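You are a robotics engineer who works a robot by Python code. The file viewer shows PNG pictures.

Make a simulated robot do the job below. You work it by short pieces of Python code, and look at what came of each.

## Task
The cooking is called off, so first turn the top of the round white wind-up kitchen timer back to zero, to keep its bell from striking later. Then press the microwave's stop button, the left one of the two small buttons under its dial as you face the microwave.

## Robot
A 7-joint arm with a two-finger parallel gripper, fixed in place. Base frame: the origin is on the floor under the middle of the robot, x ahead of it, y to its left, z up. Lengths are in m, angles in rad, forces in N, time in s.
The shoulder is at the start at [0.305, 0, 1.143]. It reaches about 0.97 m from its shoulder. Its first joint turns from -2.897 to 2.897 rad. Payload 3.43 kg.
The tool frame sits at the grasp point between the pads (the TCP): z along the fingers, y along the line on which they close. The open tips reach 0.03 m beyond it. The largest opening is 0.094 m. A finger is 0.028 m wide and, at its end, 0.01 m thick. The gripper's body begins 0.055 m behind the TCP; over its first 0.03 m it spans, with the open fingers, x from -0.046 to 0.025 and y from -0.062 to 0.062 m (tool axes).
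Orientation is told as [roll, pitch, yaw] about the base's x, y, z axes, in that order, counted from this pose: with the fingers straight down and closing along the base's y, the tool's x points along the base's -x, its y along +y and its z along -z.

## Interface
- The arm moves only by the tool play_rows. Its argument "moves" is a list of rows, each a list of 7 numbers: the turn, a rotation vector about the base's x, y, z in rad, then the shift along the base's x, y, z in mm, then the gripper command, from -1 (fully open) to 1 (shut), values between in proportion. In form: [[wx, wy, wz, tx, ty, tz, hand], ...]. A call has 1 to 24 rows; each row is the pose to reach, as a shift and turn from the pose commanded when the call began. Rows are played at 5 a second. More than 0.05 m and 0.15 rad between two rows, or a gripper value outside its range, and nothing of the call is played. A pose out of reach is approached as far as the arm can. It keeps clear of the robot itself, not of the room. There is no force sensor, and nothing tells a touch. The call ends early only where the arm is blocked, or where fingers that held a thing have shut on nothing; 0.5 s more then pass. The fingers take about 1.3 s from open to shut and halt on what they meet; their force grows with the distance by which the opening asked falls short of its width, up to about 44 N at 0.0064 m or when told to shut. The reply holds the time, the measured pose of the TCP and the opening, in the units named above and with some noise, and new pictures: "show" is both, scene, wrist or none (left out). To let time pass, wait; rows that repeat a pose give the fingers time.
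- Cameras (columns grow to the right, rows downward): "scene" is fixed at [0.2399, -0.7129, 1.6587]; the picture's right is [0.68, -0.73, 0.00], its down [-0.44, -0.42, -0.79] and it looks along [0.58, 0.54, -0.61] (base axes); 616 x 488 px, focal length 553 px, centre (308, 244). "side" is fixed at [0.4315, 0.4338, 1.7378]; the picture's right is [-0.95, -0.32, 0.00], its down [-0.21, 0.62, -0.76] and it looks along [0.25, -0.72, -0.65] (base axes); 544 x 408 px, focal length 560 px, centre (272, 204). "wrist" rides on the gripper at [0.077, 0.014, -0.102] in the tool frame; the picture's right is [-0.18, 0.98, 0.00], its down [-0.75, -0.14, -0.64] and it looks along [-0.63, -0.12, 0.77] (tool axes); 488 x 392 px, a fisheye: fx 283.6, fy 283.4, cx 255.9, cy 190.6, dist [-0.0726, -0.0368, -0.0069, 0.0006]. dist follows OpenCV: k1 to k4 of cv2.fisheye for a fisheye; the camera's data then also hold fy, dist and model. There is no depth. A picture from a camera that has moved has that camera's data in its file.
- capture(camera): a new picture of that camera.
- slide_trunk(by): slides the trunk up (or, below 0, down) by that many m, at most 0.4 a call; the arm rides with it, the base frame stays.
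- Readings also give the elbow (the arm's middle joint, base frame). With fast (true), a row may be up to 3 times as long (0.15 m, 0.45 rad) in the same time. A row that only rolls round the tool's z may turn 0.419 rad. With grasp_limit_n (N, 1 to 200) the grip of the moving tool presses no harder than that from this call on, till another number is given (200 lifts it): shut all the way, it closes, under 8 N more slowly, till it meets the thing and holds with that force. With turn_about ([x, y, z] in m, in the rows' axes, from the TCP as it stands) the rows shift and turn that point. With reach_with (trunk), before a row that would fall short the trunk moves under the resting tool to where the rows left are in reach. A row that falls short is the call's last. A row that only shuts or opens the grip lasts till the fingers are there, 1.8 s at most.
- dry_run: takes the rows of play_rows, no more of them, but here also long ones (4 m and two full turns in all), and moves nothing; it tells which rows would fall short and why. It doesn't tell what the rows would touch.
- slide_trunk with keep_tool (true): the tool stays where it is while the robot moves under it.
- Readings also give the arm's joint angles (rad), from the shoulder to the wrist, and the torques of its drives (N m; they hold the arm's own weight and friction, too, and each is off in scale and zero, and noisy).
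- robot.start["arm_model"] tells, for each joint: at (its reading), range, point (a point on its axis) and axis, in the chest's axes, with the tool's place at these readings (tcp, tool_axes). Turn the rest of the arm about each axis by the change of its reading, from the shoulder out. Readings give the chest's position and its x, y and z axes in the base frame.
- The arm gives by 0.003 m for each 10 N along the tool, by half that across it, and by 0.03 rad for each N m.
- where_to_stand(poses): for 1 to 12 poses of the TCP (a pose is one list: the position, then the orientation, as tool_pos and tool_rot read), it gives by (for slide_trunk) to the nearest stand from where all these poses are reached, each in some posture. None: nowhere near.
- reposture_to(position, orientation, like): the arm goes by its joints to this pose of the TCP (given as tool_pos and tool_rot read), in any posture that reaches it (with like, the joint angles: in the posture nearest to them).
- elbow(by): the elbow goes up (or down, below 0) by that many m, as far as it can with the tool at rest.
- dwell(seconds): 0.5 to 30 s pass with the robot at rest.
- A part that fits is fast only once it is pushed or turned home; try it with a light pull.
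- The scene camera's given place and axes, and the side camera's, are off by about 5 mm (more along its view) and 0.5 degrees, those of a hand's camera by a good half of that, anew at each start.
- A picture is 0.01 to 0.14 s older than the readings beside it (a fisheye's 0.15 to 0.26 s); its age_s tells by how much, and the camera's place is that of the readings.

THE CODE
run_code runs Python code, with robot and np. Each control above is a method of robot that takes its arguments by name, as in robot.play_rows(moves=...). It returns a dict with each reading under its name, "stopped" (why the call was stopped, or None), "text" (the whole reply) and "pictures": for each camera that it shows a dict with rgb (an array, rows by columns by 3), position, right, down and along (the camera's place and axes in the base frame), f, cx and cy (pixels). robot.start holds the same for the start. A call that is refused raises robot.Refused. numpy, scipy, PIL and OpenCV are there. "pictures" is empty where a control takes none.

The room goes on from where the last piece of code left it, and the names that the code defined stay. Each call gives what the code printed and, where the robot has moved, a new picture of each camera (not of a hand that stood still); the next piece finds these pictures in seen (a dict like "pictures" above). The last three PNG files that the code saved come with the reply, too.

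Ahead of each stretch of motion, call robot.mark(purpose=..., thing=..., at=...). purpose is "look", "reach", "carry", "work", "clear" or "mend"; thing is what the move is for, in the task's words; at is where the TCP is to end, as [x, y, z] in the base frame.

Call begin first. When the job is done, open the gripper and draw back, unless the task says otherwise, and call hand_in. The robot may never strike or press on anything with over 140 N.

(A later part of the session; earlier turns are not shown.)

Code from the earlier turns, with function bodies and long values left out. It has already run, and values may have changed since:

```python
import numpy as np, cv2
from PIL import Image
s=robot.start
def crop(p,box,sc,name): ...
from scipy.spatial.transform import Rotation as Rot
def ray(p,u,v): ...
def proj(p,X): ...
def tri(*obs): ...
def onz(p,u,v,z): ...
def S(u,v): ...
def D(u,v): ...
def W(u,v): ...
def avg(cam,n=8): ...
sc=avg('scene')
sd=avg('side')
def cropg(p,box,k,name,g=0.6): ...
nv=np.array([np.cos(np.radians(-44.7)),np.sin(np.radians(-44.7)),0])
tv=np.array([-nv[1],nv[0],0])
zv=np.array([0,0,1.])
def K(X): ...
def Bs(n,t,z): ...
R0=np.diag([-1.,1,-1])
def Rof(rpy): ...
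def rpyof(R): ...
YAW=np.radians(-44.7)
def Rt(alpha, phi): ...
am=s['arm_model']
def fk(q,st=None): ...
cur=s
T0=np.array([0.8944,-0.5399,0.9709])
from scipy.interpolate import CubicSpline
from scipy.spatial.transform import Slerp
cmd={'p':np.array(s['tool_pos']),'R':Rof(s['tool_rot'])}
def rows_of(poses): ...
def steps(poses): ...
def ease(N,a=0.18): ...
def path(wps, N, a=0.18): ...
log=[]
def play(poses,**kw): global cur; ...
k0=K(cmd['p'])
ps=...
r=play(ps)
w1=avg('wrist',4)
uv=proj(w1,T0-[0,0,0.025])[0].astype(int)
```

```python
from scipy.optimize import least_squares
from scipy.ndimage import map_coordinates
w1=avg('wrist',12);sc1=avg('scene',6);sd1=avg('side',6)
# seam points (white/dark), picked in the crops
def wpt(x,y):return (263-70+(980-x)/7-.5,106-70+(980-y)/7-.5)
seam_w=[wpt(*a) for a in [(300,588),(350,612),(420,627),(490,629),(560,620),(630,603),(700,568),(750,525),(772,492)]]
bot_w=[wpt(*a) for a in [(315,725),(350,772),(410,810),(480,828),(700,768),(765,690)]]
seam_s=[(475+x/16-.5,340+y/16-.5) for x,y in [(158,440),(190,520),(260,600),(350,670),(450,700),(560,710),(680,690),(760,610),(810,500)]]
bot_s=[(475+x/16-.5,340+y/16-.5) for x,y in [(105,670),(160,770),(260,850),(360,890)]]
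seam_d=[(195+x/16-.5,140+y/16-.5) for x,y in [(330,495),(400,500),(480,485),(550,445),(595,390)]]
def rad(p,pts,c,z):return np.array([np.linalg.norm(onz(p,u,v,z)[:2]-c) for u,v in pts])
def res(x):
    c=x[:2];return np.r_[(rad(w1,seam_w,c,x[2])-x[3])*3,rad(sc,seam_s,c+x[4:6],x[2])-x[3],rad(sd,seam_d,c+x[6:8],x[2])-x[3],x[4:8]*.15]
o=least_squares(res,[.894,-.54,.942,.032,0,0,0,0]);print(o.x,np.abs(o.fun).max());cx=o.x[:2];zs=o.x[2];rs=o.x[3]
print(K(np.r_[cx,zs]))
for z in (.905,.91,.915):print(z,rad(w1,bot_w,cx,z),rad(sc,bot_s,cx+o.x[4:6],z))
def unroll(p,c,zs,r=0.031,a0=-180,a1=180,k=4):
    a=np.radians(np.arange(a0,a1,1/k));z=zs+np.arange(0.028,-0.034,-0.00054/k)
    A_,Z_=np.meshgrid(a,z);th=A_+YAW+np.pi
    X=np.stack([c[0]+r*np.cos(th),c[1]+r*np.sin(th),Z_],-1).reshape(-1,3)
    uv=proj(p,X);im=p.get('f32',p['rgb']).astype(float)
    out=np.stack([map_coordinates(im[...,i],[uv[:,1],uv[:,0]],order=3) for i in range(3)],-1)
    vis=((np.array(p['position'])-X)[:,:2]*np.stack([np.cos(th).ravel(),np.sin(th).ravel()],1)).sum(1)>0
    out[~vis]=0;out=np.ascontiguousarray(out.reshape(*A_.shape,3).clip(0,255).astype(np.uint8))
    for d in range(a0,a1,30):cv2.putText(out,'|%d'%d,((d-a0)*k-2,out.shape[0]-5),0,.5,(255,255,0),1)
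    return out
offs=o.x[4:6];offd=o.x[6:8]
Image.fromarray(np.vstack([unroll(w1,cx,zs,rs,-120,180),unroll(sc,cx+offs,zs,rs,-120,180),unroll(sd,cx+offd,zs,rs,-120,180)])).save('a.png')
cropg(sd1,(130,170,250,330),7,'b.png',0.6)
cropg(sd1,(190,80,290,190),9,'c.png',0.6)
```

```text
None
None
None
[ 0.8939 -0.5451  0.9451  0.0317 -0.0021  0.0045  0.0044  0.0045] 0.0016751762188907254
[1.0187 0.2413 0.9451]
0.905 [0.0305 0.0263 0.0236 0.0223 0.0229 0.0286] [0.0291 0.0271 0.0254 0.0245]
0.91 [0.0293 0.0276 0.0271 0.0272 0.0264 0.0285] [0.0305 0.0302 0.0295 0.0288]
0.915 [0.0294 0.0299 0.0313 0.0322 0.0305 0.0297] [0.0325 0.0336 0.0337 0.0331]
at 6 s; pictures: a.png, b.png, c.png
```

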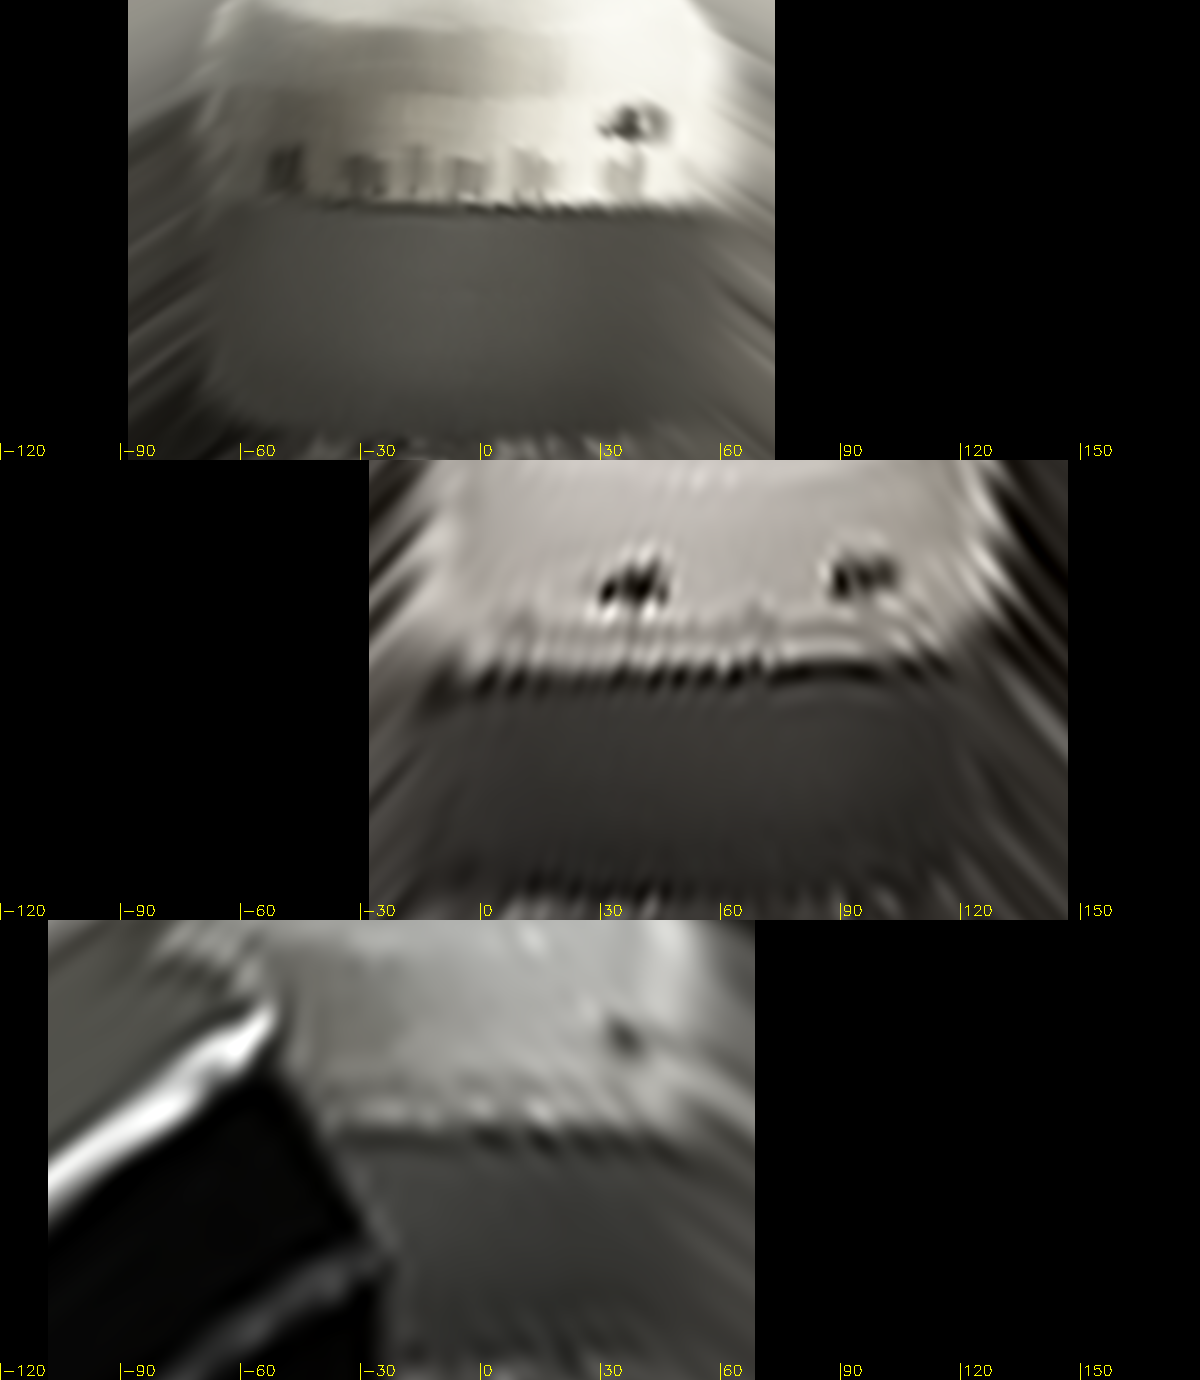

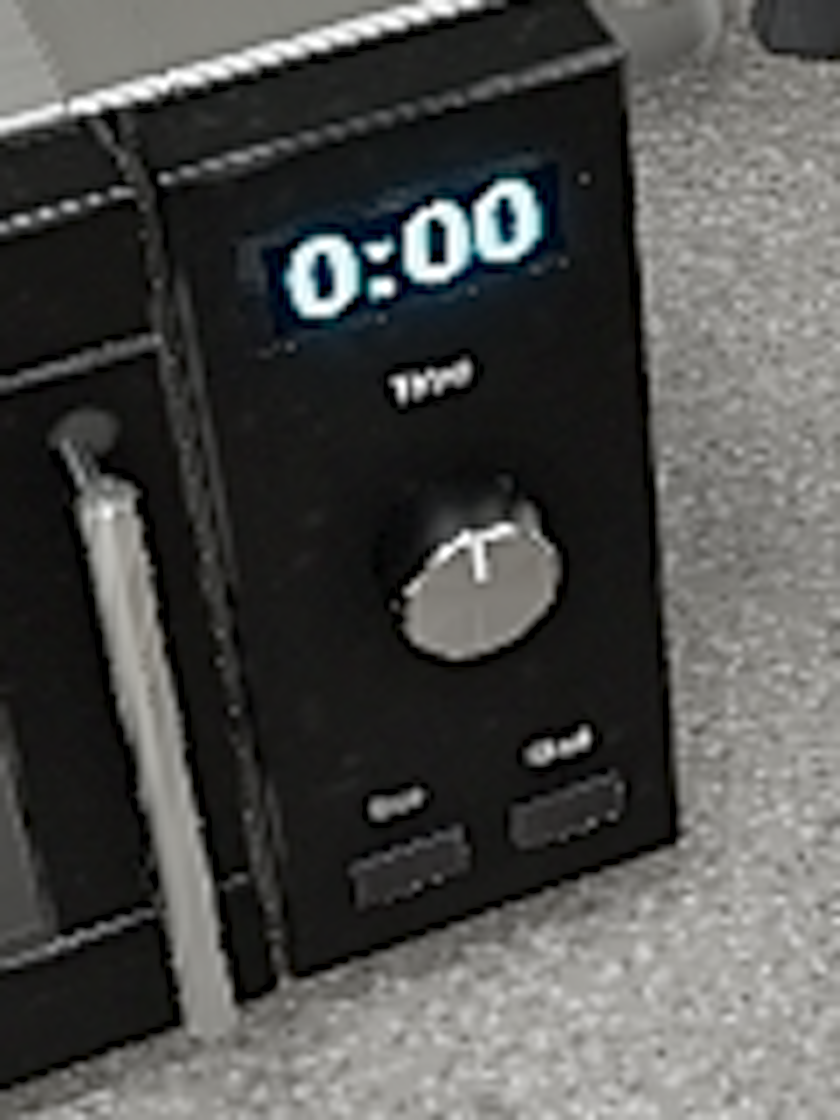

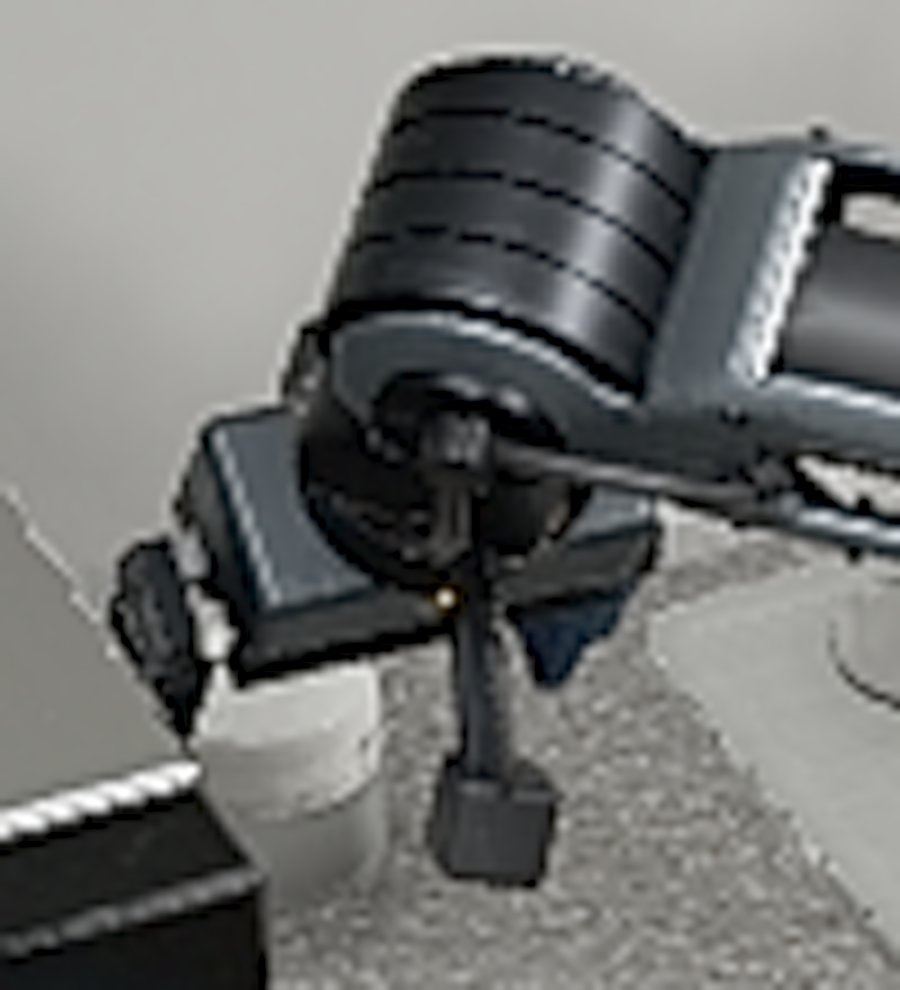

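```python
u0=unroll(sc,cx+offs,zs,rs,-30,150,6);u1=unroll(sc1,cx+offs,zs,rs,-30,150,6)
Image.fromarray(np.vstack([u0[:450],u1[:450]])).save('a.png')
def cen(u,a,a0=-30,k=6):
    g=u[130:235,int((a-14-a0)*k):int((a+14-a0)*k)].mean(2);bg=np.percentile(g,70);w=np.clip(bg*.9-g,0,None)
    return (w.sum(0)@np.arange(g.shape[1]))/w.sum()/k+a-14
for a in(38,96):print(cen(u0,a),cen(u1,a))
cropg(sc1,(380,220,540,400),6,'b.png',0.5)
a=w1['f32'][80:130,215:305].mean(2)[::-1,::-1].astype(np.float32)
a=cv2.resize(a,None,fx=13,fy=13,interpolation=cv2.INTER_LANCZOS4);a=a+1.5*(a-cv2.GaussianBlur(a,(0,0),14))
Image.fromarray(a.clip(0,255).astype(np.uint8)).save('c.png')
```

```text
38.45188570672156 38.63380318113065
95.54138801350365 95.7082840438562
at 6 s; pictures: a.png, b.png, c.png
```

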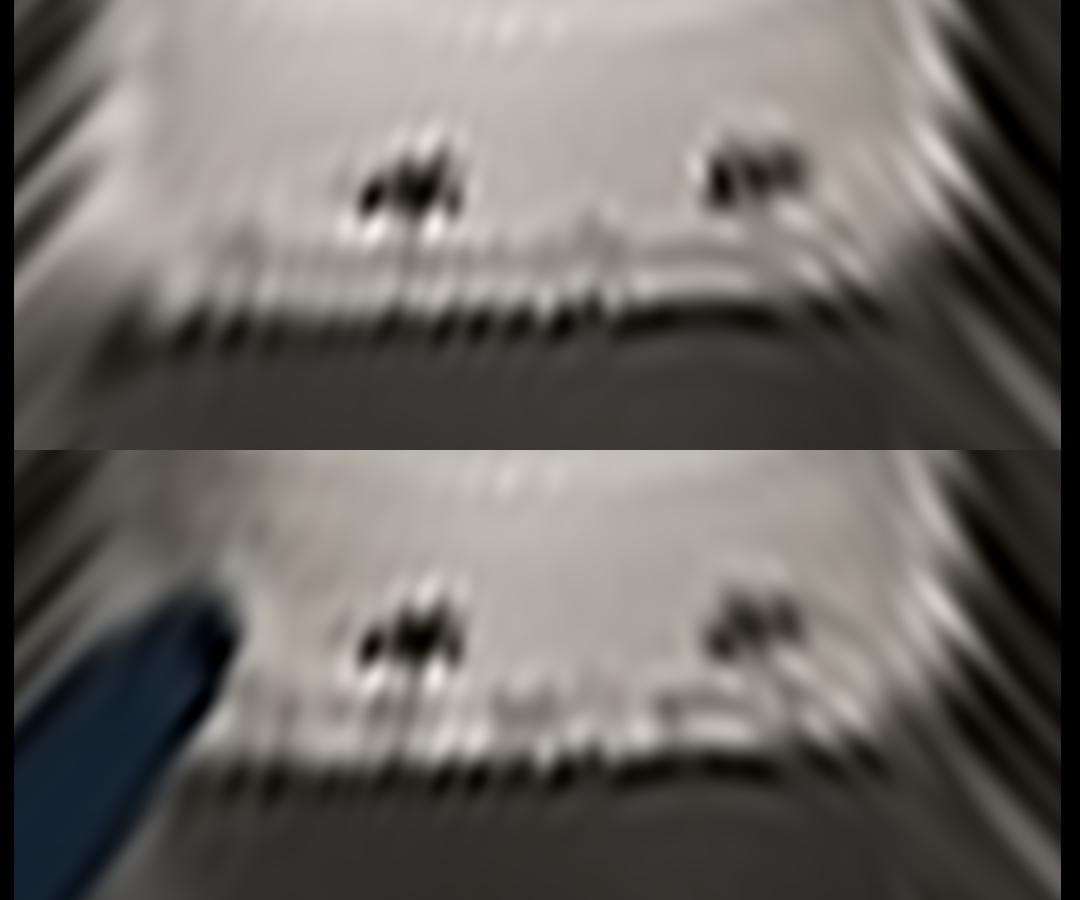

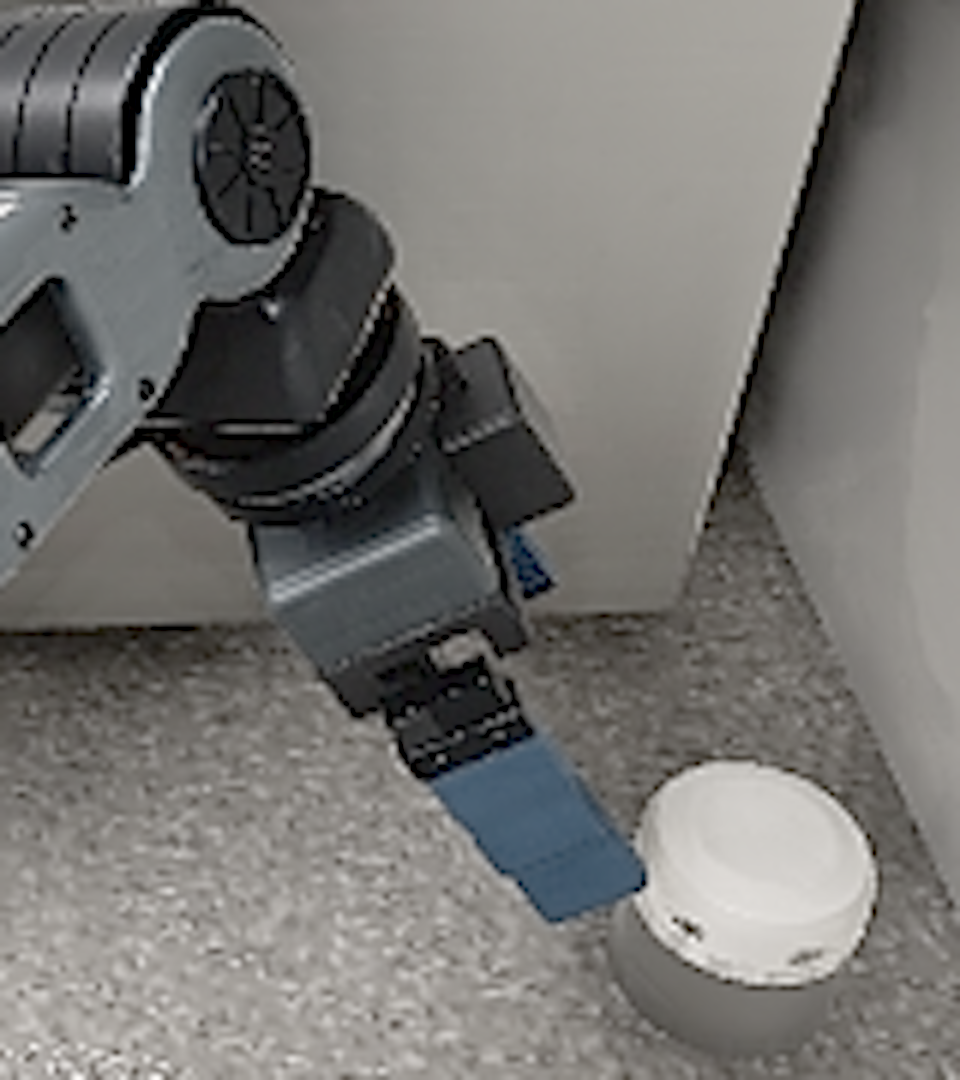

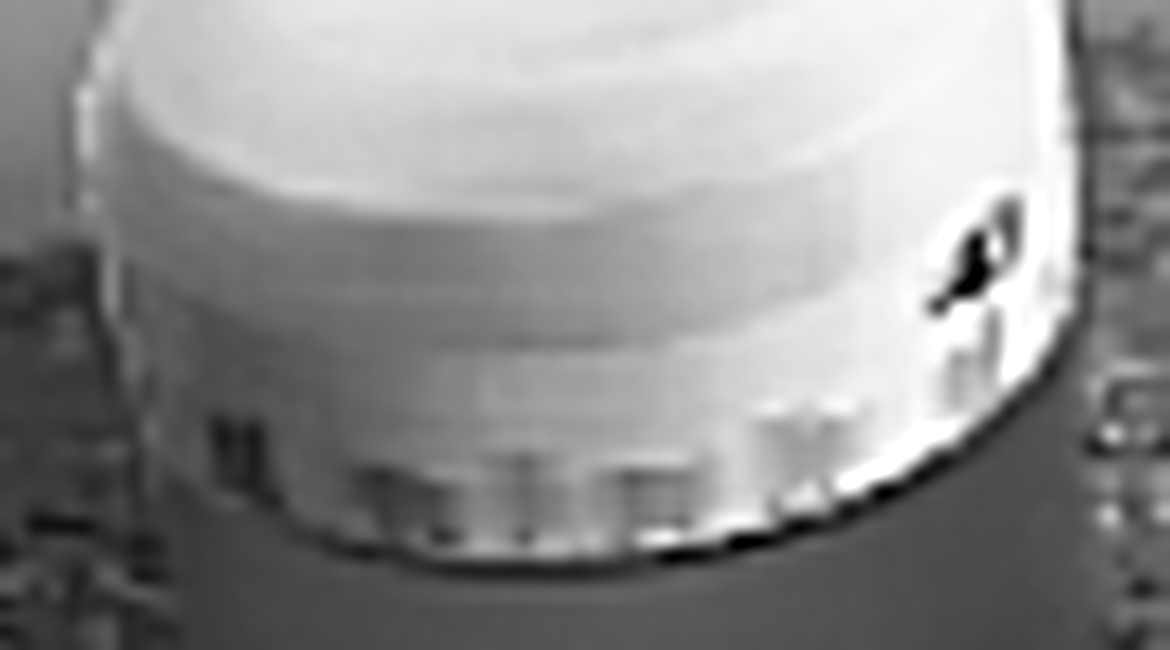

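```python
cropg(w1,(0,0,488,260),3,'a.png',0.7)
ZC=0.912
for uv in [(393,97),(388,80),(400,20),(330,109),(190,133)]:print(uv,K(onz(w1,*uv,ZC)),K(onz(w1,*uv,0.924)))
# profile of the top
for nm,pts in dict(edge=[(265,385),(320,415),(400,433),(480,437),(560,425)],band=[(330,490),(400,505),(480,510),(560,503),(620,485)]).items():
    for z in (.956,.96,.964,.968,.972):print(nm,z,rad(w1,[wpt(*a) for a in pts],cx,z))
def gpose(al,ph,c=None,zlow=0.947,back=0.0):
    c=cx if c is None else c
    R=Rt(al,ph);h=R[:,2].copy();h[2]=0;h/=np.linalg.norm(h)
    low=np.r_[c,zlow]-0.005*h
    return low-0.014*R[:,0]-(0.03+back)*R[:,2],R
for al in (30,33,36):
    ps=[(*gpose(al,ph),-1) for ph in range(-30,70,5)]
    print(al,robot.dry_run(moves=rows_of(ps))['text'])
```

```text
(393, 97) [1.0862 0.3881 0.912 ] [1.0661 0.3789 0.924 ]
(388, 80) [1.0501 0.3741 0.912 ] [1.0328 0.366  0.924 ]
(400, 20) [0.9582 0.3722 0.912 ] [0.9477 0.3642 0.924 ]
(330, 109) [1.0977 0.3105 0.912 ] [1.0768 0.3072 0.924 ]
(190, 133) [1.0905 0.147  0.912 ] [1.0701 0.156  0.924 ]
edge 0.956 [0.0292 0.021  0.0132 0.0096 0.0108]
edge 0.96 [0.0269 0.0214 0.0171 0.016  0.0166]
edge 0.964 [0.0265 0.0239 0.0224 0.0226 0.0229]
edge 0.968 [0.028  0.028  0.0284 0.0292 0.0294]
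edge 0.972 [0.0313 0.0331 0.0346 0.0358 0.0359]
band 0.956 [0.0258 0.0246 0.0246 0.0254 0.0257]
band 0.96 [0.0299 0.03   0.0306 0.0314 0.0312]
band 0.964 [0.0347 0.0357 0.0367 0.0374 0.037 ]
band 0.968 [0.04   0.0415 0.0428 0.0435 0.0428]
band 0.972 [0.0455 0.0475 0.0489 0.0495 0.0487]
30 would fall short: row 13, 14, 15, 16, 17, 18, 19, 20 (row 13: joint 7 at its end (1 is at the shoulder); short by 0.001 m and 0.105 rad; another posture of the arm reaches the last pose; with reach_with the robot looks for a place from which the rows are in reach)
33 would fall short: row 13, 14, 15, 16, 17, 18, 19, 20 (row 13: joint 7 at its end (1 is at the shoulder); short by 0.001 m and 0.087 rad; another posture of the arm reaches the last pose; with reach_with the robot looks for a place from which the rows are in reach)
36 would fall short: row 13, 14, 15, 16, 17, 18, 19, 20 (row 13: joint 7 at its end (1 is at the shoulder); short by 0.001 m and 0.07 rad; another posture of the arm reaches the last pose; with reach_with the robot looks for a place from which the rows are in reach)
at 6 s; pictures: scene, wrist, side, a.png
```

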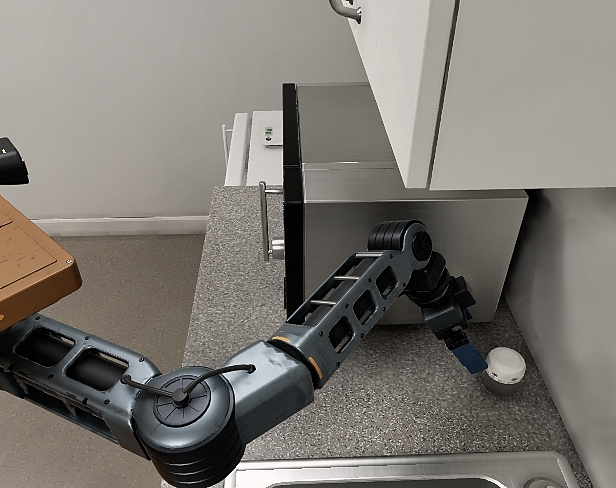

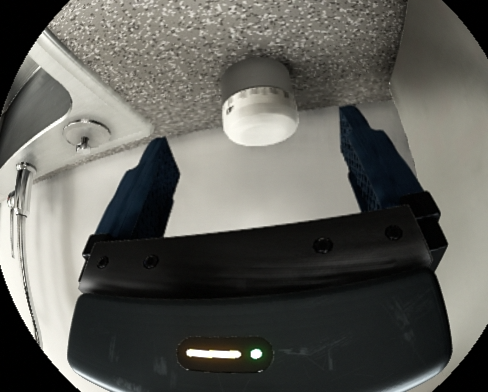

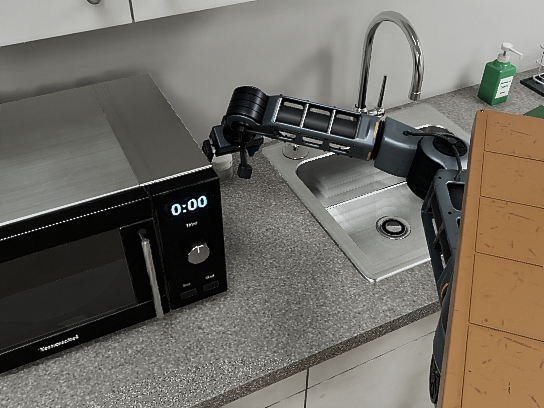

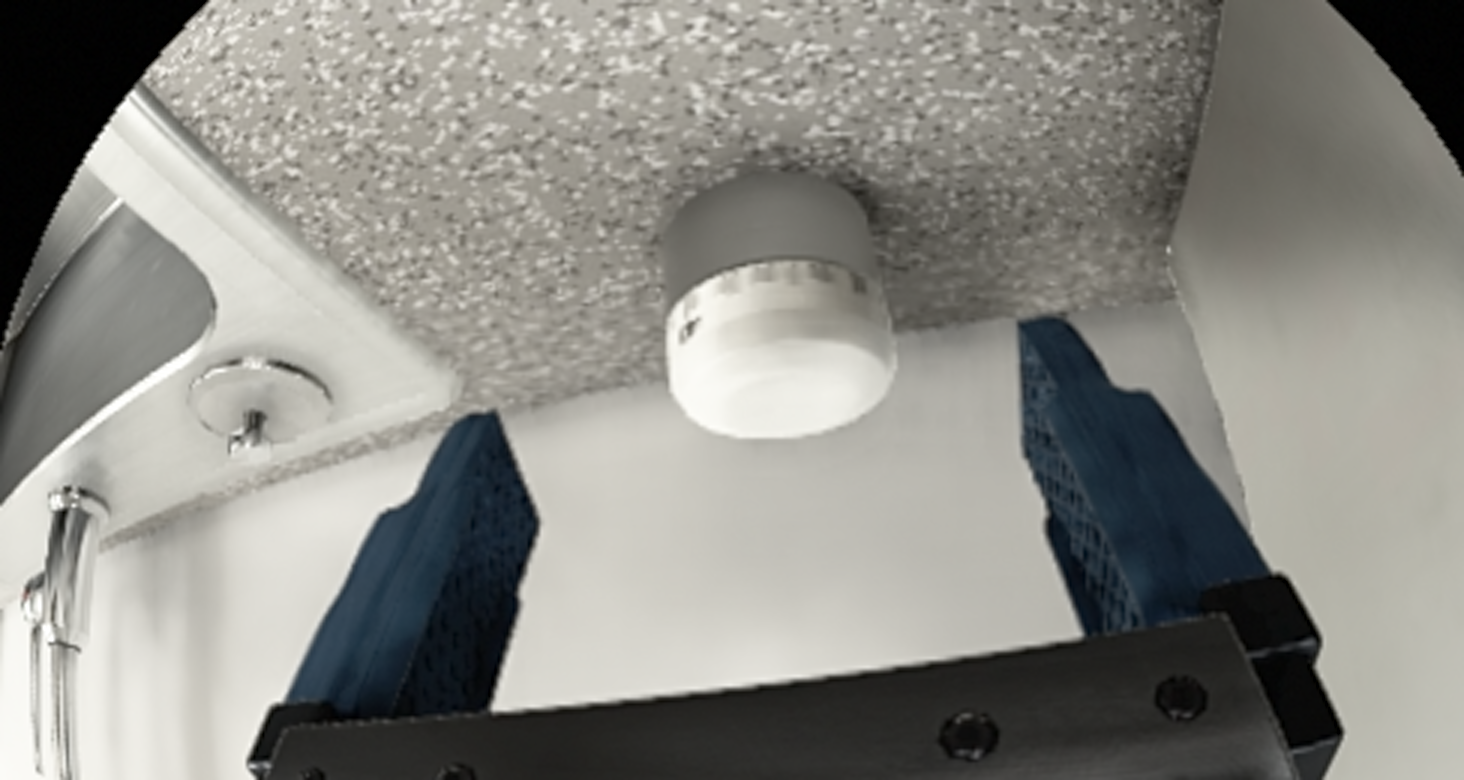

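```python
a=w1['f32'][50:150,212:312][::-1,::-1].astype(np.float32)
a=cv2.resize(a,None,fx=7,fy=7,interpolation=cv2.INTER_CUBIC)
g=a.mean(2,keepdims=True)
hp=np.log(g[...,0].clip(5));hp=hp-cv2.GaussianBlur(hp,(0,0),20)
ch=(a/g.clip(5));ch=ch-np.median(ch,(0,1))
Image.fromarray(np.hstack([np.repeat((128+hp*900).clip(0,255)[...,None],3,2),(128+ch*1500).clip(0,255)]).astype(np.uint8)).save('a.png')
def ik(p,R,q0,wel=0.02):
    q0=np.array(q0)
    def f(q):
        t,Rr,pts=fk(q);return np.r_[t-p,0.3*Rot.from_matrix(Rr@R.T).as_rotvec(),0.001*(q-q0)]
    o=least_squares(f,q0);return o.x,np.linalg.norm(o.fun[:6])
q=cur['joint angles']
for ph in list(range(0,-45,-10))+list(range(-30,60,10)):
    q,e=ik(*gpose(33,ph),q);pts=fk(q)[2];print(ph,q,round(e,4),K(pts[3]),K(pts[5]))
```

```text
0 [ 1.277   1.5325 -1.4811  1.1569 -2.01    1.1865 -2.4256] 0.0 [0.5911 0.0547 1.1308] [0.8975 0.2413 1.1517]
-10 [ 1.239   1.5445 -1.5003  1.1391 -2.0722  1.2519 -2.228 ] 0.0 [0.597  0.069  1.1349] [0.8993 0.2624 1.1517]
-20 [ 1.1906  1.5545 -1.5153  1.0958 -2.1155  1.3248 -2.0556] 0.0 [0.6035 0.0875 1.1384] [0.9048 0.2828 1.1517]
-30 [ 1.1324  1.5622 -1.5264  1.0255 -2.1431  1.3988 -1.9069] 0.0 [0.6102 0.1101 1.141 ] [0.9137 0.3019 1.1517]
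-40 [ 1.0638  1.5676 -1.5338  0.9246 -2.1591  1.4684 -1.7813] 0.0 [0.6163 0.1372 1.143 ] [0.9259 0.3193 1.1517]
-30 [ 1.1324  1.5622 -1.5265  1.0255 -2.143   1.3988 -1.9069] 0.0 [0.6102 0.1101 1.1411] [0.9137 0.3019 1.1517]
-20 [ 1.1906  1.5545 -1.5152  1.0958 -2.1155  1.3248 -2.0556] 0.0 [0.6035 0.0875 1.1384] [0.9048 0.2828 1.1517]
-10 [ 1.2389  1.5439 -1.4993  1.1391 -2.0731  1.2525 -2.2283] 0.0 [0.597  0.069  1.1347] [0.8993 0.2624 1.1517]
0 [ 1.2768  1.5304 -1.4776  1.1569 -2.0129  1.1886 -2.4267] 0.0 [0.5911 0.0548 1.1301] [0.8975 0.2413 1.1517]
10 [ 1.3026  1.5138 -1.449   1.1496 -1.935   1.1412 -2.6509] 0.0 [0.5867 0.0452 1.1245] [0.8993 0.2203 1.1517]
20 [ 1.3146  1.495  -1.412   1.1172 -1.8432  1.118  -2.8981] 0.0 [0.5843 0.0408 1.1184] [0.9047 0.1999 1.1517]
30 [ 1.3108  1.4766 -1.3673  1.0585 -1.7449  1.1244 -3.1608] 0.0 [0.5845 0.0421 1.1127] [0.9136 0.1807 1.1517]
40 [ 1.2895  1.463  -1.3178  0.9712 -1.6486  1.1607 -3.4306] 0.0 [0.5876 0.0497 1.1091] [0.9258 0.1634 1.1517]
50 [ 1.248   1.4595 -1.268   0.8488 -1.5611  1.2239 -3.7026] 0.0 [0.5939 0.0646 1.1096] [0.9407 0.1484 1.1517]
at 6 s; pictures: a.png
```

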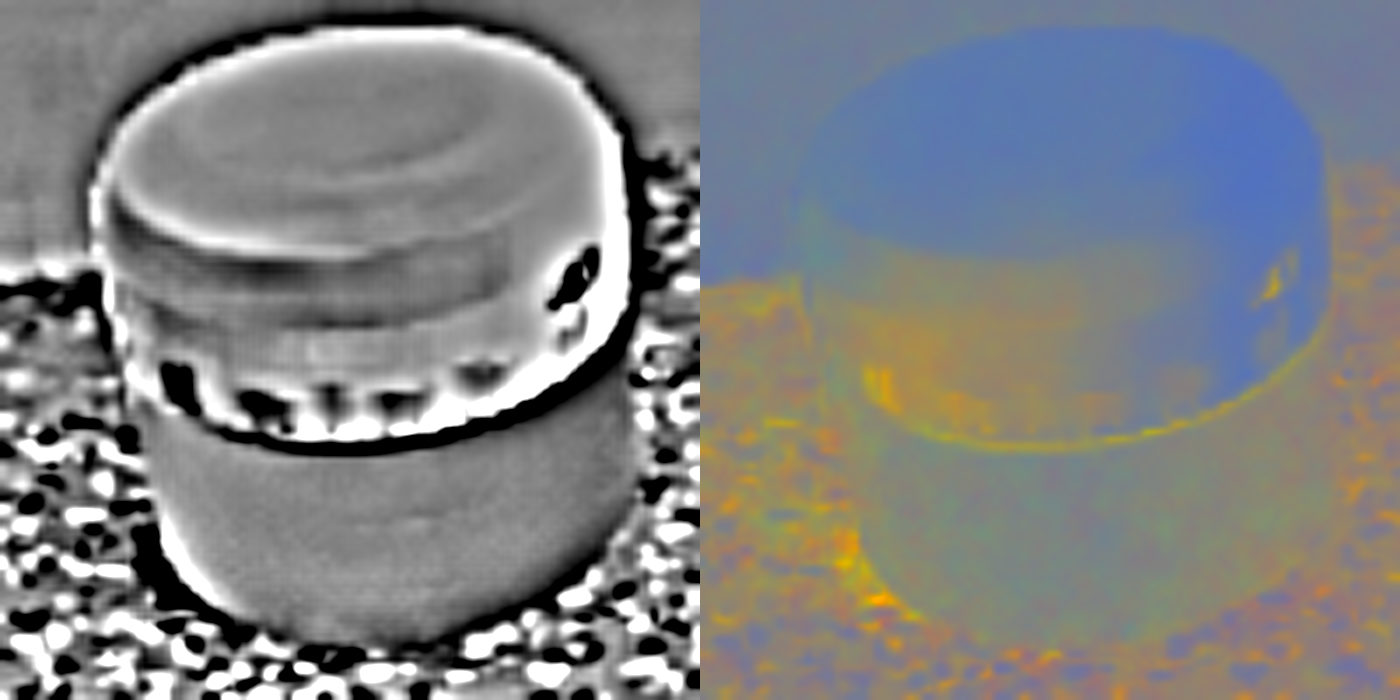

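```python
def lin(p1,R1,g1,N,g0=None,a=0.3,p0=None,R0_=None):
    p0=cmd['p'] if p0 is None else p0;Ra=cmd['R'] if R0_ is None else R0_
    sl=Slerp([0,1],Rot.from_matrix([Ra,R1]));g0=g1 if g0 is None else g0
    return [(p0+(p1-p0)*u,sl(min(u,1)).as_matrix(),g0+(g1-g0)*u) for u in ease(N,a)]
p,R=gpose(30,-33,zlow=0.977)
ps=lin(p,R,-1,7);print(steps(ps),robot.dry_run(moves=rows_of(ps))['text'])
robot.mark(purpose='reach',thing='the top of the kitchen timer',at=list(p))
r=play(ps)
w2=avg('wrist',10);sc2=avg('scene',4)
def tcrop(w,name,h=80,k=6,g=0.7):
    uv=proj(w,np.r_[cx,0.945])[0].astype(int);box=(max(uv[0]-h,0),max(uv[1]-h,0),uv[0]+h,uv[1]+h)
    cropg(w,box,k,name,g);Image.open(name).rotate(180).save(name);print(box);return box
b2=tcrop(w2,'a.png')
Image.fromarray(np.vstack([unroll(w1,cx,zs,rs,-150,90),unroll(w2,cx,zs,rs,-150,90)])).save('b.png')
```

```text
(np.float64(0.014107506266579006), 0.10262825294520048) every row is in reach
clock: 7.9
tool_pos: [0.8914, -0.5354, 1.0136]
tool_rot: [-0.001, -0.523, -1.358]
grip_width: 0.0941
joint angles: [1.101, 1.621, -1.51, 0.944, -2.054, 1.456, -1.93]
joint torques: [0.24, 32.25, 9.36, -0.66, -0.58, -0.07, -0.19]
elbow: [0.5231, -0.3401, 1.1659]
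joints allow a turn about the tool's z of: [5.236, -1.047]
trunk travel left (down, up): [-0.258, 0.232]
chest position: [0.3068, -0.0021, 1.1419]
chest axes: [[1.0, 0.0, -0.0016], [0.0, 1.0, 0.0008], [0.0016, -0.0008, 1.0]]
K [1.0102 0.2464 1.0136] err [-0.0008  0.002   0.0036] [ 0.0004  0.001  -0.0024]
None
None
(np.int64(170), np.int64(2), np.int64(330), np.int64(162))
at 8 s; pictures: scene, wrist, side, a.png, b.png
```

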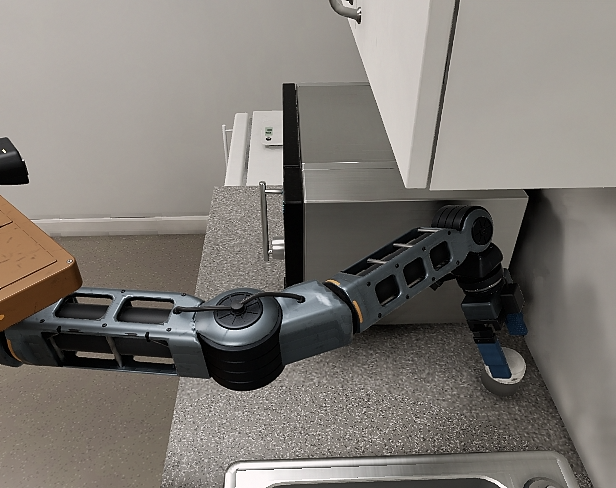

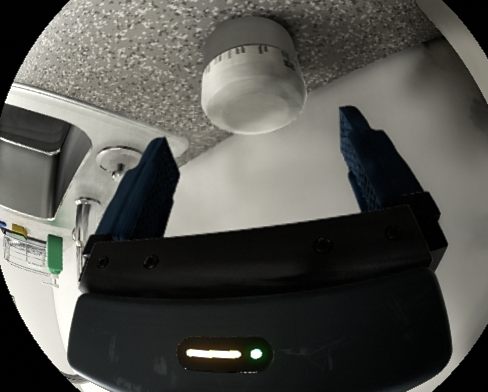

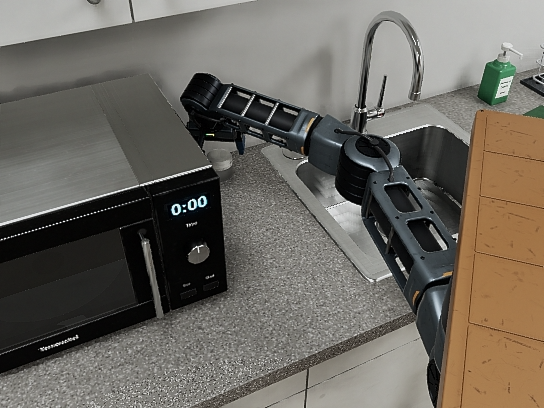

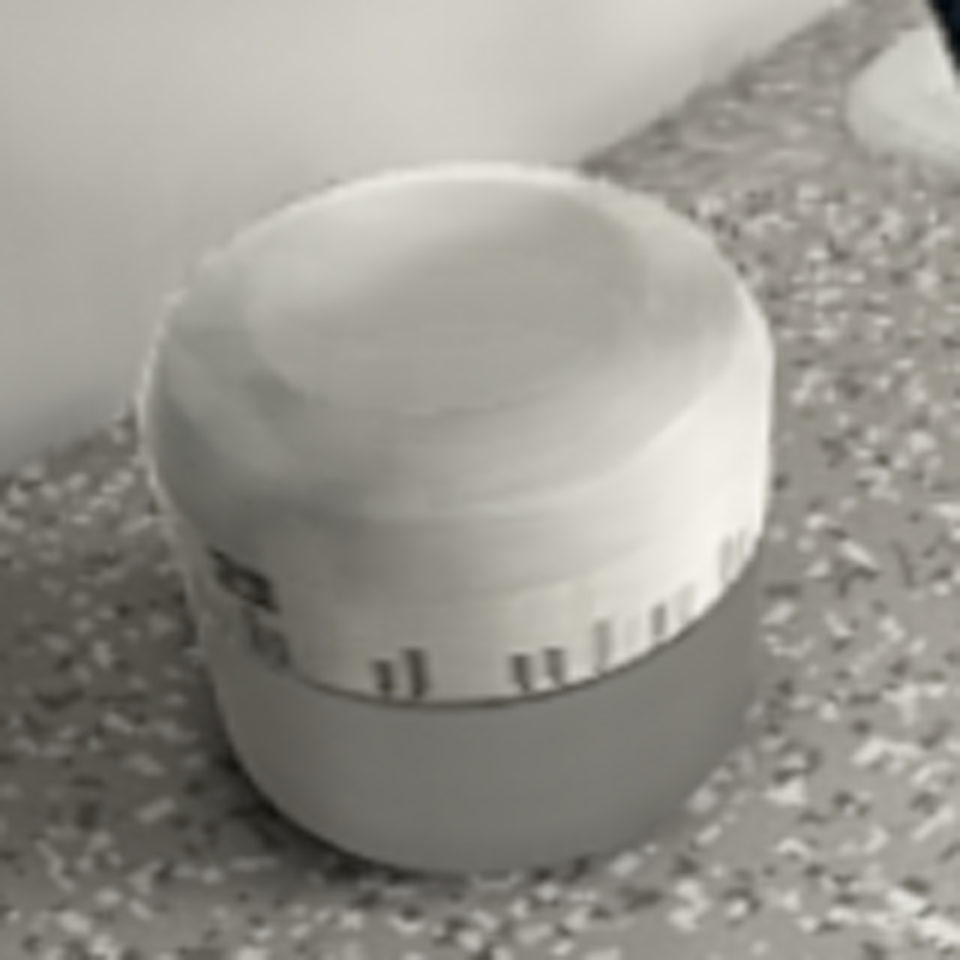

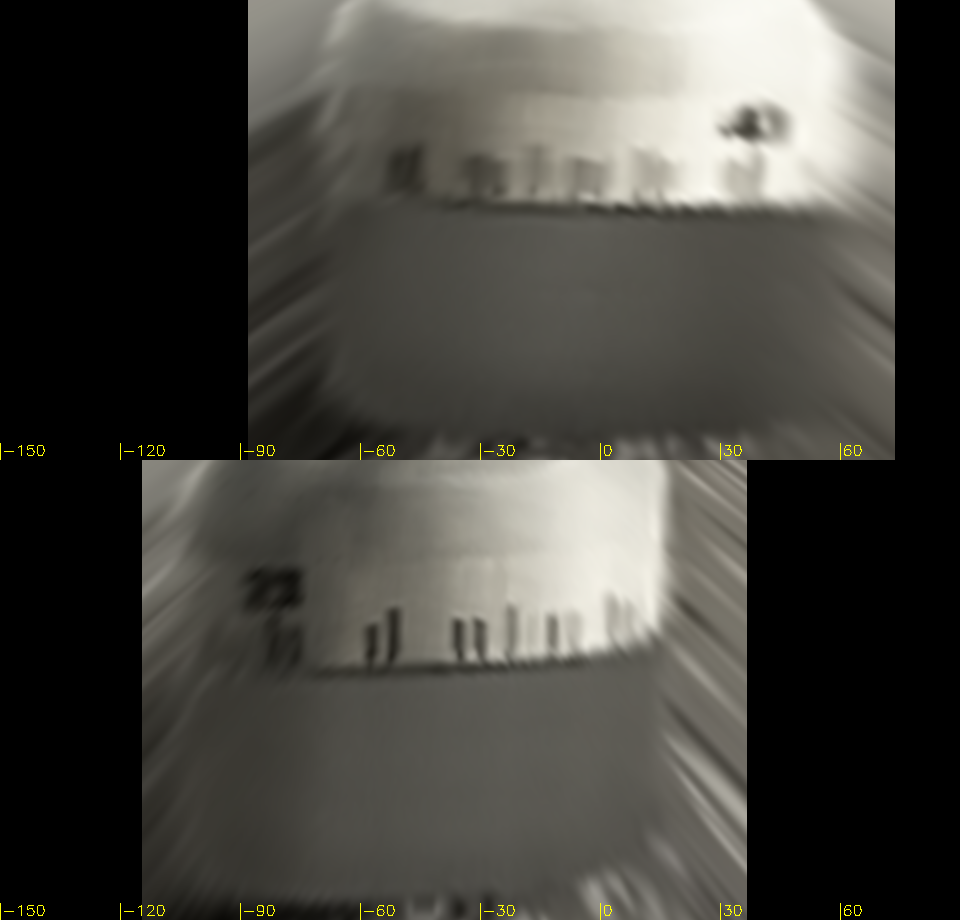

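```python
def w2pt(x,y):return (170+(960-x)/6-.5,2+(960-y)/6-.5)
seam_w2=[w2pt(*a) for a in [(235,640),(280,672),(330,692),(390,705),(450,708),(520,703),(590,682),(660,648),(720,600),(755,550)]]
bot_w2=[w2pt(*a) for a in [(240,770),(280,818),(330,850),(380,868),(650,825),(700,778)]]
edge_w2=[w2pt(*a) for a in [(165,410),(200,465),(280,505),(400,518),(520,502),(620,462),(700,400)]]
edge_w=[wpt(*a) for a in [(265,385),(320,415),(400,433),(480,437),(560,425)]]
def res(x):
    c=x[:2];return np.r_[rad(w1,seam_w,c,x[2])-x[3],rad(w2,seam_w2,c,x[2])-x[3]]
o=least_squares(res,[.894,-.54,.942,.032]);print(o.x,o.fun,K(o.x[:3]))
c2=o.x[:2]
for z in (.905,.91,.915,.92):print(z,rad(w1,bot_w,c2,z),rad(w2,bot_w2,c2,z))
for z in (.962,.966,.97,.974):print(z,rad(w1,edge_w,c2,z),rad(w2,edge_w2,c2,z))
# counter height from texture
def ortho(p,z,n0=0.96,n1=1.06,t0=0.27,t1=0.35,d=0.0005):
    N_,T_=np.meshgrid(np.arange(n0,n1,d),np.arange(t0,t1,d));X=N_[...,None]*nv+T_[...,None]*tv+z*zv
    uv=proj(p,X.reshape(-1,3));g=map_coordinates(p['f32'].mean(2),[uv[:,1],uv[:,0]],order=1).reshape(N_.shape).astype(np.float32)
    return cv2.GaussianBlur(g,(0,0),1)-cv2.GaussianBlur(g,(0,0),6)
for z in (.902,.906,.91,.914,.918,.922):
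    print(z,[np.round(np.r_[np.array(r_[0])*.5,r_[1]],2) for r_ in [cv2.phaseCorrelate(ortho(w1,z,*b),ortho(w2,z,*b)) for b in [(1.03,1.085,.275,.32),(.94,1.02,.13,.2)]]])
# finger tip corners in the hand camera
Rm=Rof(cur['tool_rot']);pm=np.array(cur['tool_pos'])
im=cv2.resize((255*(w2['f32']/255)**.5).astype(np.uint8),None,fx=3,fy=3,interpolation=cv2.INTER_CUBIC)
for sy in(-1,1):
    for sx in(-1,1):
        uv=proj(w2,pm+Rm@[0.014*sx,0.047*sy,0.03])[0];print(sx,sy,uv);cv2.circle(im,tuple(((uv+.5)*3).astype(int).tolist()),3,(255,0,0),-1)
Image.fromarray(im[:800]).save('a.png')
```

```text
[ 0.895  -0.546   0.944   0.0319] [-0.0004 -0.0002 -0.0002 -0.0002 -0.0003  0.0002  0.      0.0001  0.0003
 -0.0005  0.0001  0.0003  0.0004  0.0004  0.0006  0.0002 -0.     -0.0002
 -0.0005] [1.0202 0.2414 0.944 ]
0.905 [0.0301 0.0264 0.0243 0.0235 0.0241 0.029 ] [0.0311 0.03   0.0292 0.0286 0.0274 0.0275]
0.91 [0.0291 0.028  0.0281 0.0285 0.0277 0.0292] [0.0314 0.0314 0.0314 0.0313 0.03   0.0293]
0.915 [0.0295 0.0306 0.0324 0.0336 0.0319 0.0306] [0.0322 0.0332 0.0338 0.0341 0.0328 0.0314]
0.92 [0.0312 0.0341 0.037  0.0388 0.0365 0.033 ] [0.0334 0.0352 0.0364 0.037  0.0356 0.0338]
0.962 [0.0263 0.0229 0.0208 0.0207 0.0212] [0.0281 0.0278 0.0265 0.0247 0.024  0.0241 0.0254]
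0.966 [0.0273 0.0266 0.0266 0.0273 0.0276] [0.0285 0.0297 0.0296 0.0287 0.0281 0.0276 0.0274]
0.97 [0.0301 0.0315 0.0328 0.034  0.0341] [0.0298 0.0322 0.0331 0.0328 0.0322 0.0312 0.03  ]
0.974 [0.0343 0.037  0.0392 0.0406 0.0407] [0.0319 0.0351 0.0367 0.0368 0.0363 0.0351 0.0331]
0.902 [array([-0.74, -0.69, -0.05]), array([-16.5 ,  -2.14,   0.  ])]
0.906 [array([-1.64,  0.12,  0.64]), array([-2.21,  0.89,  0.3 ])]
0.91 [array([0.45, 1.96, 0.15]), array([0.07, 2.16, 0.92])]
0.914 [array([-2.82,  0.4 ,  0.01]), array([ 0.48, -0.92, -0.04])]
0.918 [array([ 4.73, -4.23, -0.01]), array([-0.82, -1.96,  0.02])]
0.922 [array([ 4.67, -1.07, -0.02]), array([0.22, 2.12, 0.05])]
-1 -1 [184.6046 178.4104]
1 -1 [168.9353 139.0954]
-1 1 [342.6168 154.5769]
1 1 [341.2213 110.5763]
at 8 s; pictures: a.png
```

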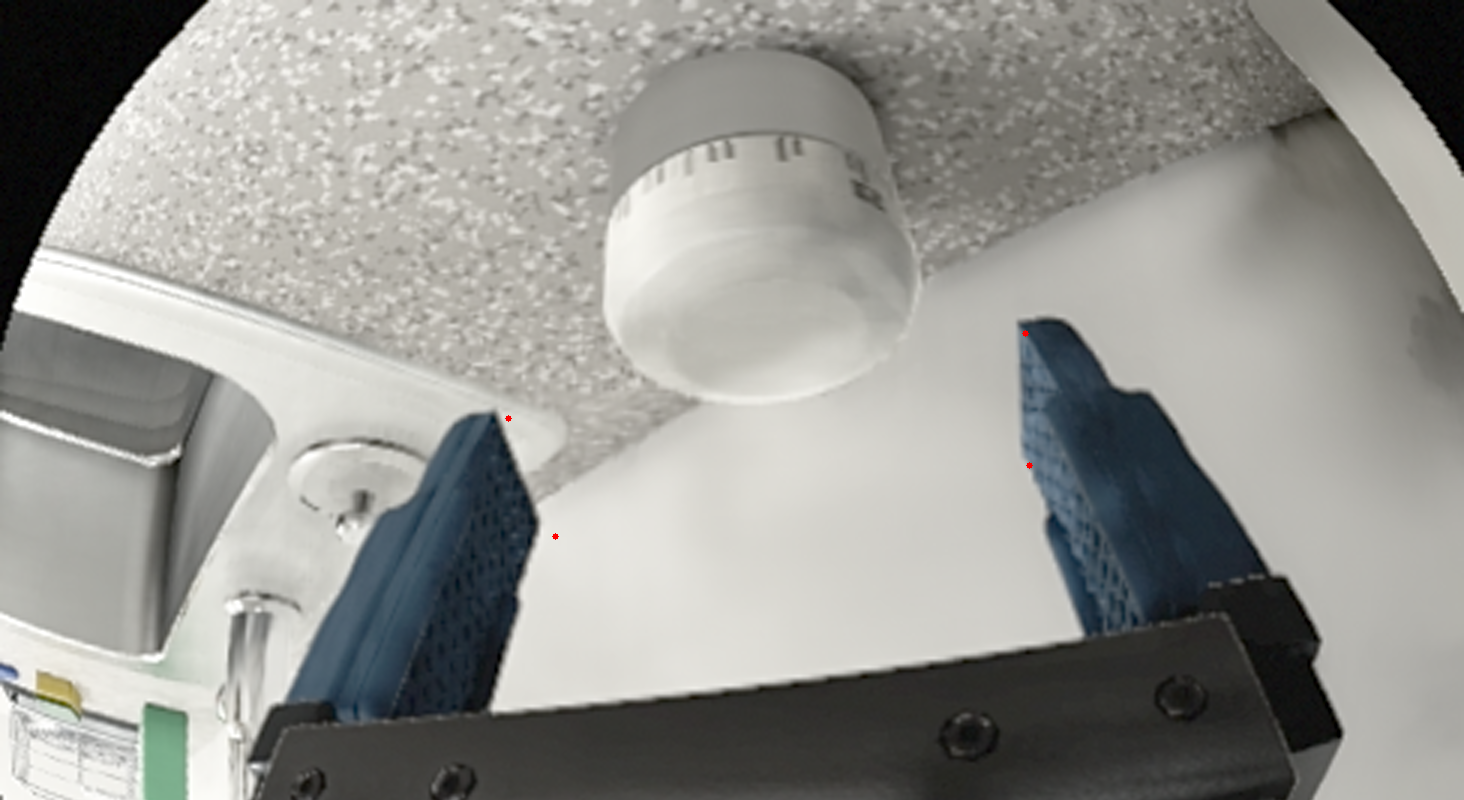

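```python
fing=[((-.014,-.047,.03),(540,522)),((.014,-.047,.03),(495,410)),((-.014,.047,.03),(1022,455)),((.014,.047,.03),(1018,322))]
def adj(p,x):
    q=dict(p);M=np.stack([p['right'],p['down'],p['along']],1)
    q['position']=np.array(p['position'])+M@x[:3];M2=M@Rot.from_rotvec(x[3:6]).as_matrix()
    q['right'],q['down'],q['along']=M2.T;return q
def matches(pa,pb,z=0.909):
    out=[]
    for n0 in np.arange(0.92,1.07,0.02):
        for t0 in np.arange(0.11,0.35,0.02):
            Xc=Bs(n0+.0125,t0+.0125,z)
            ok=all(5<u<480 and 5<v<230 for u,v in (proj(pa,Xc)[0],proj(pb,Xc)[0]))
            if not ok or np.linalg.norm(Xc[:2]-c2)<0.05: continue
            a=ortho(pa,z,n0,n0+.0249,t0,t0+.0249);b=ortho(pb,z,n0-.006,n0+.0309,t0-.006,t0+.0309)
            m=cv2.matchTemplate(b,a,cv2.TM_CCOEFF_NORMED);_,mx,_,l=cv2.minMaxLoc(m)
            if mx>0.7: out.append((proj(pa,Xc)[0],proj(pb,Xc+(l[0]-12)*.0005*nv+(l[1]-12)*.0005*tv)[0]))
    return out
m12=matches(w1,w2);print(len(m12))
def res(x):
    a=adj(w1,x);b=adj(w2,x);c=x[6:8];a['position']=a['position']+x[12:15]
    r_=[(proj(b,pm+Rm@(np.array(P_)+[0,np.sign(P_[1])*x[11],0]))[0]-(np.array(uv)/3-.5))/0.8 for P_,uv in fing]
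    r_+=[(rad(a,seam_w,c,x[8])-x[9])/.0003,(rad(b,seam_w2,c,x[8])-x[9])/.0003]
    r_+=[(onz(a,*u,x[10])-onz(b,*v,x[10]))[:2]/.0005 for u,v in m12]
    r_+=[x[:3]/.003,x[3:6]/.005,[x[11]/.0007],x[12:15]/.0005]
    return np.concatenate(r_)
o=least_squares(res,np.r_[np.zeros(6),c2,.944,.032,.91,0,0,0,0],x_scale=.001);print(o.x,np.sqrt(np.mean(o.fun**2)))
print(np.sqrt(np.diag(np.linalg.inv(o.jac.T@o.jac))))
cal=o.x[:6];c3=o.x[6:8];zs=o.x[8];rs=o.x[9];ZC=o.x[10];kc=K(np.r_[c3,zs]);print(kc)
a2=adj(w2,cal);a1=adj(w1,cal)
for uv in [(560/3,485/3),(690/3,408/3),(940/3,268/3),(1100/3,195/3),(1260/3,130/3)]:print('wall',K(onz(a2,*uv,ZC)))
for uv in [(1170/3,245/3),(1200/3,130/3),(1220/3,20/3)]:print('mw',K(onz(a1,*uv,ZC+.012)))
```

```text
35
[ 0.0022  0.0015 -0.0001 -0.0043  0.0002 -0.0018  0.8971 -0.5469  0.9445
  0.031   0.9102  0.0007  0.      0.0001 -0.0007] 0.6254263817654436
[0.0007 0.0004 0.0013 0.0017 0.004  0.0019 0.0003 0.0009 0.0007 0.0003
 0.0008 0.0004 0.0005 0.0004 0.0002]
[1.0223 0.2423 0.9445]
wall [1.0953 0.0703 0.9102]
wall [1.0976 0.1451 0.9102]
wall [1.0979 0.2481 0.9102]
wall [1.1    0.3016 0.9102]
wall [1.1005 0.3586 0.9102]
mw [1.0432 0.3733 0.9222]
mw [0.9826 0.3728 0.9222]
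mw [0.9347 0.3728 0.9222]
at 8 s; pictures: none, as the robot has not moved
```

```python
import itertools
from scipy.optimize import minimize
def handpts(wd=0.094):
    h=wd/2;P_=[]
    for sx,sy in itertools.product((-1,1),(-1,1)):
        P_+=[(sx*.014,sy*h,.03,0),(sx*.014,sy*(h+.01),.03,0),(sx*.017,sy*(h+.015),0.005,0),(sx*.017,sy*(h+.018),-.055,0)]
    for x,y,z in itertools.product((-.046,.025),(-.062,.062),(-.055,-.11)):P_.append((x,y,z,0))
    P_+=[(.085,.0156,-.112,.022),(0,0,-.205,.052)]
    return np.array(P_)
def clear(p,R,wd=0.094):
    H=handpts(wd);X=p+H[:,:3]@R.T;n_=X@nv;t_=X@tv;r_=H[:,3]
    dt=np.maximum(np.linalg.norm(X[:,:2]-c3,axis=1)-rs,X[:,2]-0.973)-r_
    return np.array([(1.095-n_-r_).min(),(0.372-t_-r_).min(),dt.min(),(X[:,2]-r_-ZC).min()])
SH=np.array([0.305,-0.002,1.143])
def lookpose(x):
    R=Rot.from_rotvec(-x[3]*tv+x[4]*nv).as_matrix()@Rt(0,x[5]*57.3);return Bs(*x[:3]),R
def caminfo(p,R):
    c=K(p+R@[0.077,0.014,-0.102])-kc;az=np.degrees(np.arctan2(-c[1],-c[0]));d=np.hypot(c[0],c[1])
    return az,d,c[2],az-np.degrees(np.arccos(min(1,rs/d)))+360
def vis(p,R,az):
    a=np.radians(az);nr=-np.cos(a)*nv-np.sin(a)*tv;X=np.r_[c3,0.938]+rs*nr;v=p+R@[0.077,0.014,-0.102]-X
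    return nr@v/np.linalg.norm(v)**3
for yaw in(-70,-85,-100,-115,-130,-145):
    f=lambda x:lookpose(np.r_[x,yaw/57.3])
    o=minimize(lambda x:-vis(*f(x),205),[1.0,.26,1.03,.33,0],method='SLSQP',bounds=[(.9,1.08),(.15,.33),(.95,1.1),(0,.8),(-.6,.3)],
      constraints=[dict(type='ineq',fun=lambda x:100*(clear(*f(x))-[.016,.016,.012,.075])),dict(type='ineq',fun=lambda x:100*(0.738-np.linalg.norm(f(x)[0]-.205*f(x)[1][:,2]-SH)))])
    p,R=f(o.x);print(yaw,o.x,np.round(caminfo(p,R),3),clear(p,R),[round(vis(p,R,a),1) for a in(180,200,220,240)])
print(vis(pm,Rm,280),vis(pm,Rm,260),vis(pm,Rm,250))
```

```text
-70 [1.0143 0.2842 1.1    0.3621 0.3   ] [-55.316   0.106   0.264 231.782] [0.016  0.016  0.0738 0.1366] [np.float64(-3.4), np.float64(-2.3), np.float64(-0.9), np.float64(0.6)]
-85 [1.0138 0.2846 1.1    0.3598 0.3   ] [-64.609   0.096   0.272 224.22 ] [0.016  0.016  0.0755 0.1383] [np.float64(-2.7), np.float64(-1.5), np.float64(-0.3), np.float64(1.0)]
-100 [1.014  0.2906 1.1    0.3611 0.3   ] [-75.669   0.09    0.277 214.438] [0.016  0.016  0.0787 0.1415] [np.float64(-1.9), np.float64(-0.8), np.float64(0.3), np.float64(1.3)]
-115 [ 1.0157  0.2206  1.041   0.3529 -0.4284] [-94.504   0.082   0.172 197.872] [0.016  0.016  0.0122 0.075 ] [np.float64(-3.2), np.float64(0.4), np.float64(3.8), np.float64(6.5)]
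-130 [ 1.0207  0.2419  1.0385  0.3762 -0.3157] [-104.079    0.084    0.191  187.594] [0.016  0.016  0.0122 0.075 ] [np.float64(-1.1), np.float64(1.7), np.float64(4.2), np.float64(5.8)]
-145 [ 1.0276  0.2777  1.0349  0.4087 -0.1321] [-110.528    0.088    0.207  180.022] [0.016  0.016  0.0322 0.075 ] [np.float64(-0.0), np.float64(2.3), np.float64(4.2), np.float64(5.2)]
14.25455858065585 5.801739147669363 1.6507457219814083
at 8 s; pictures: none, as the robot has not moved
```

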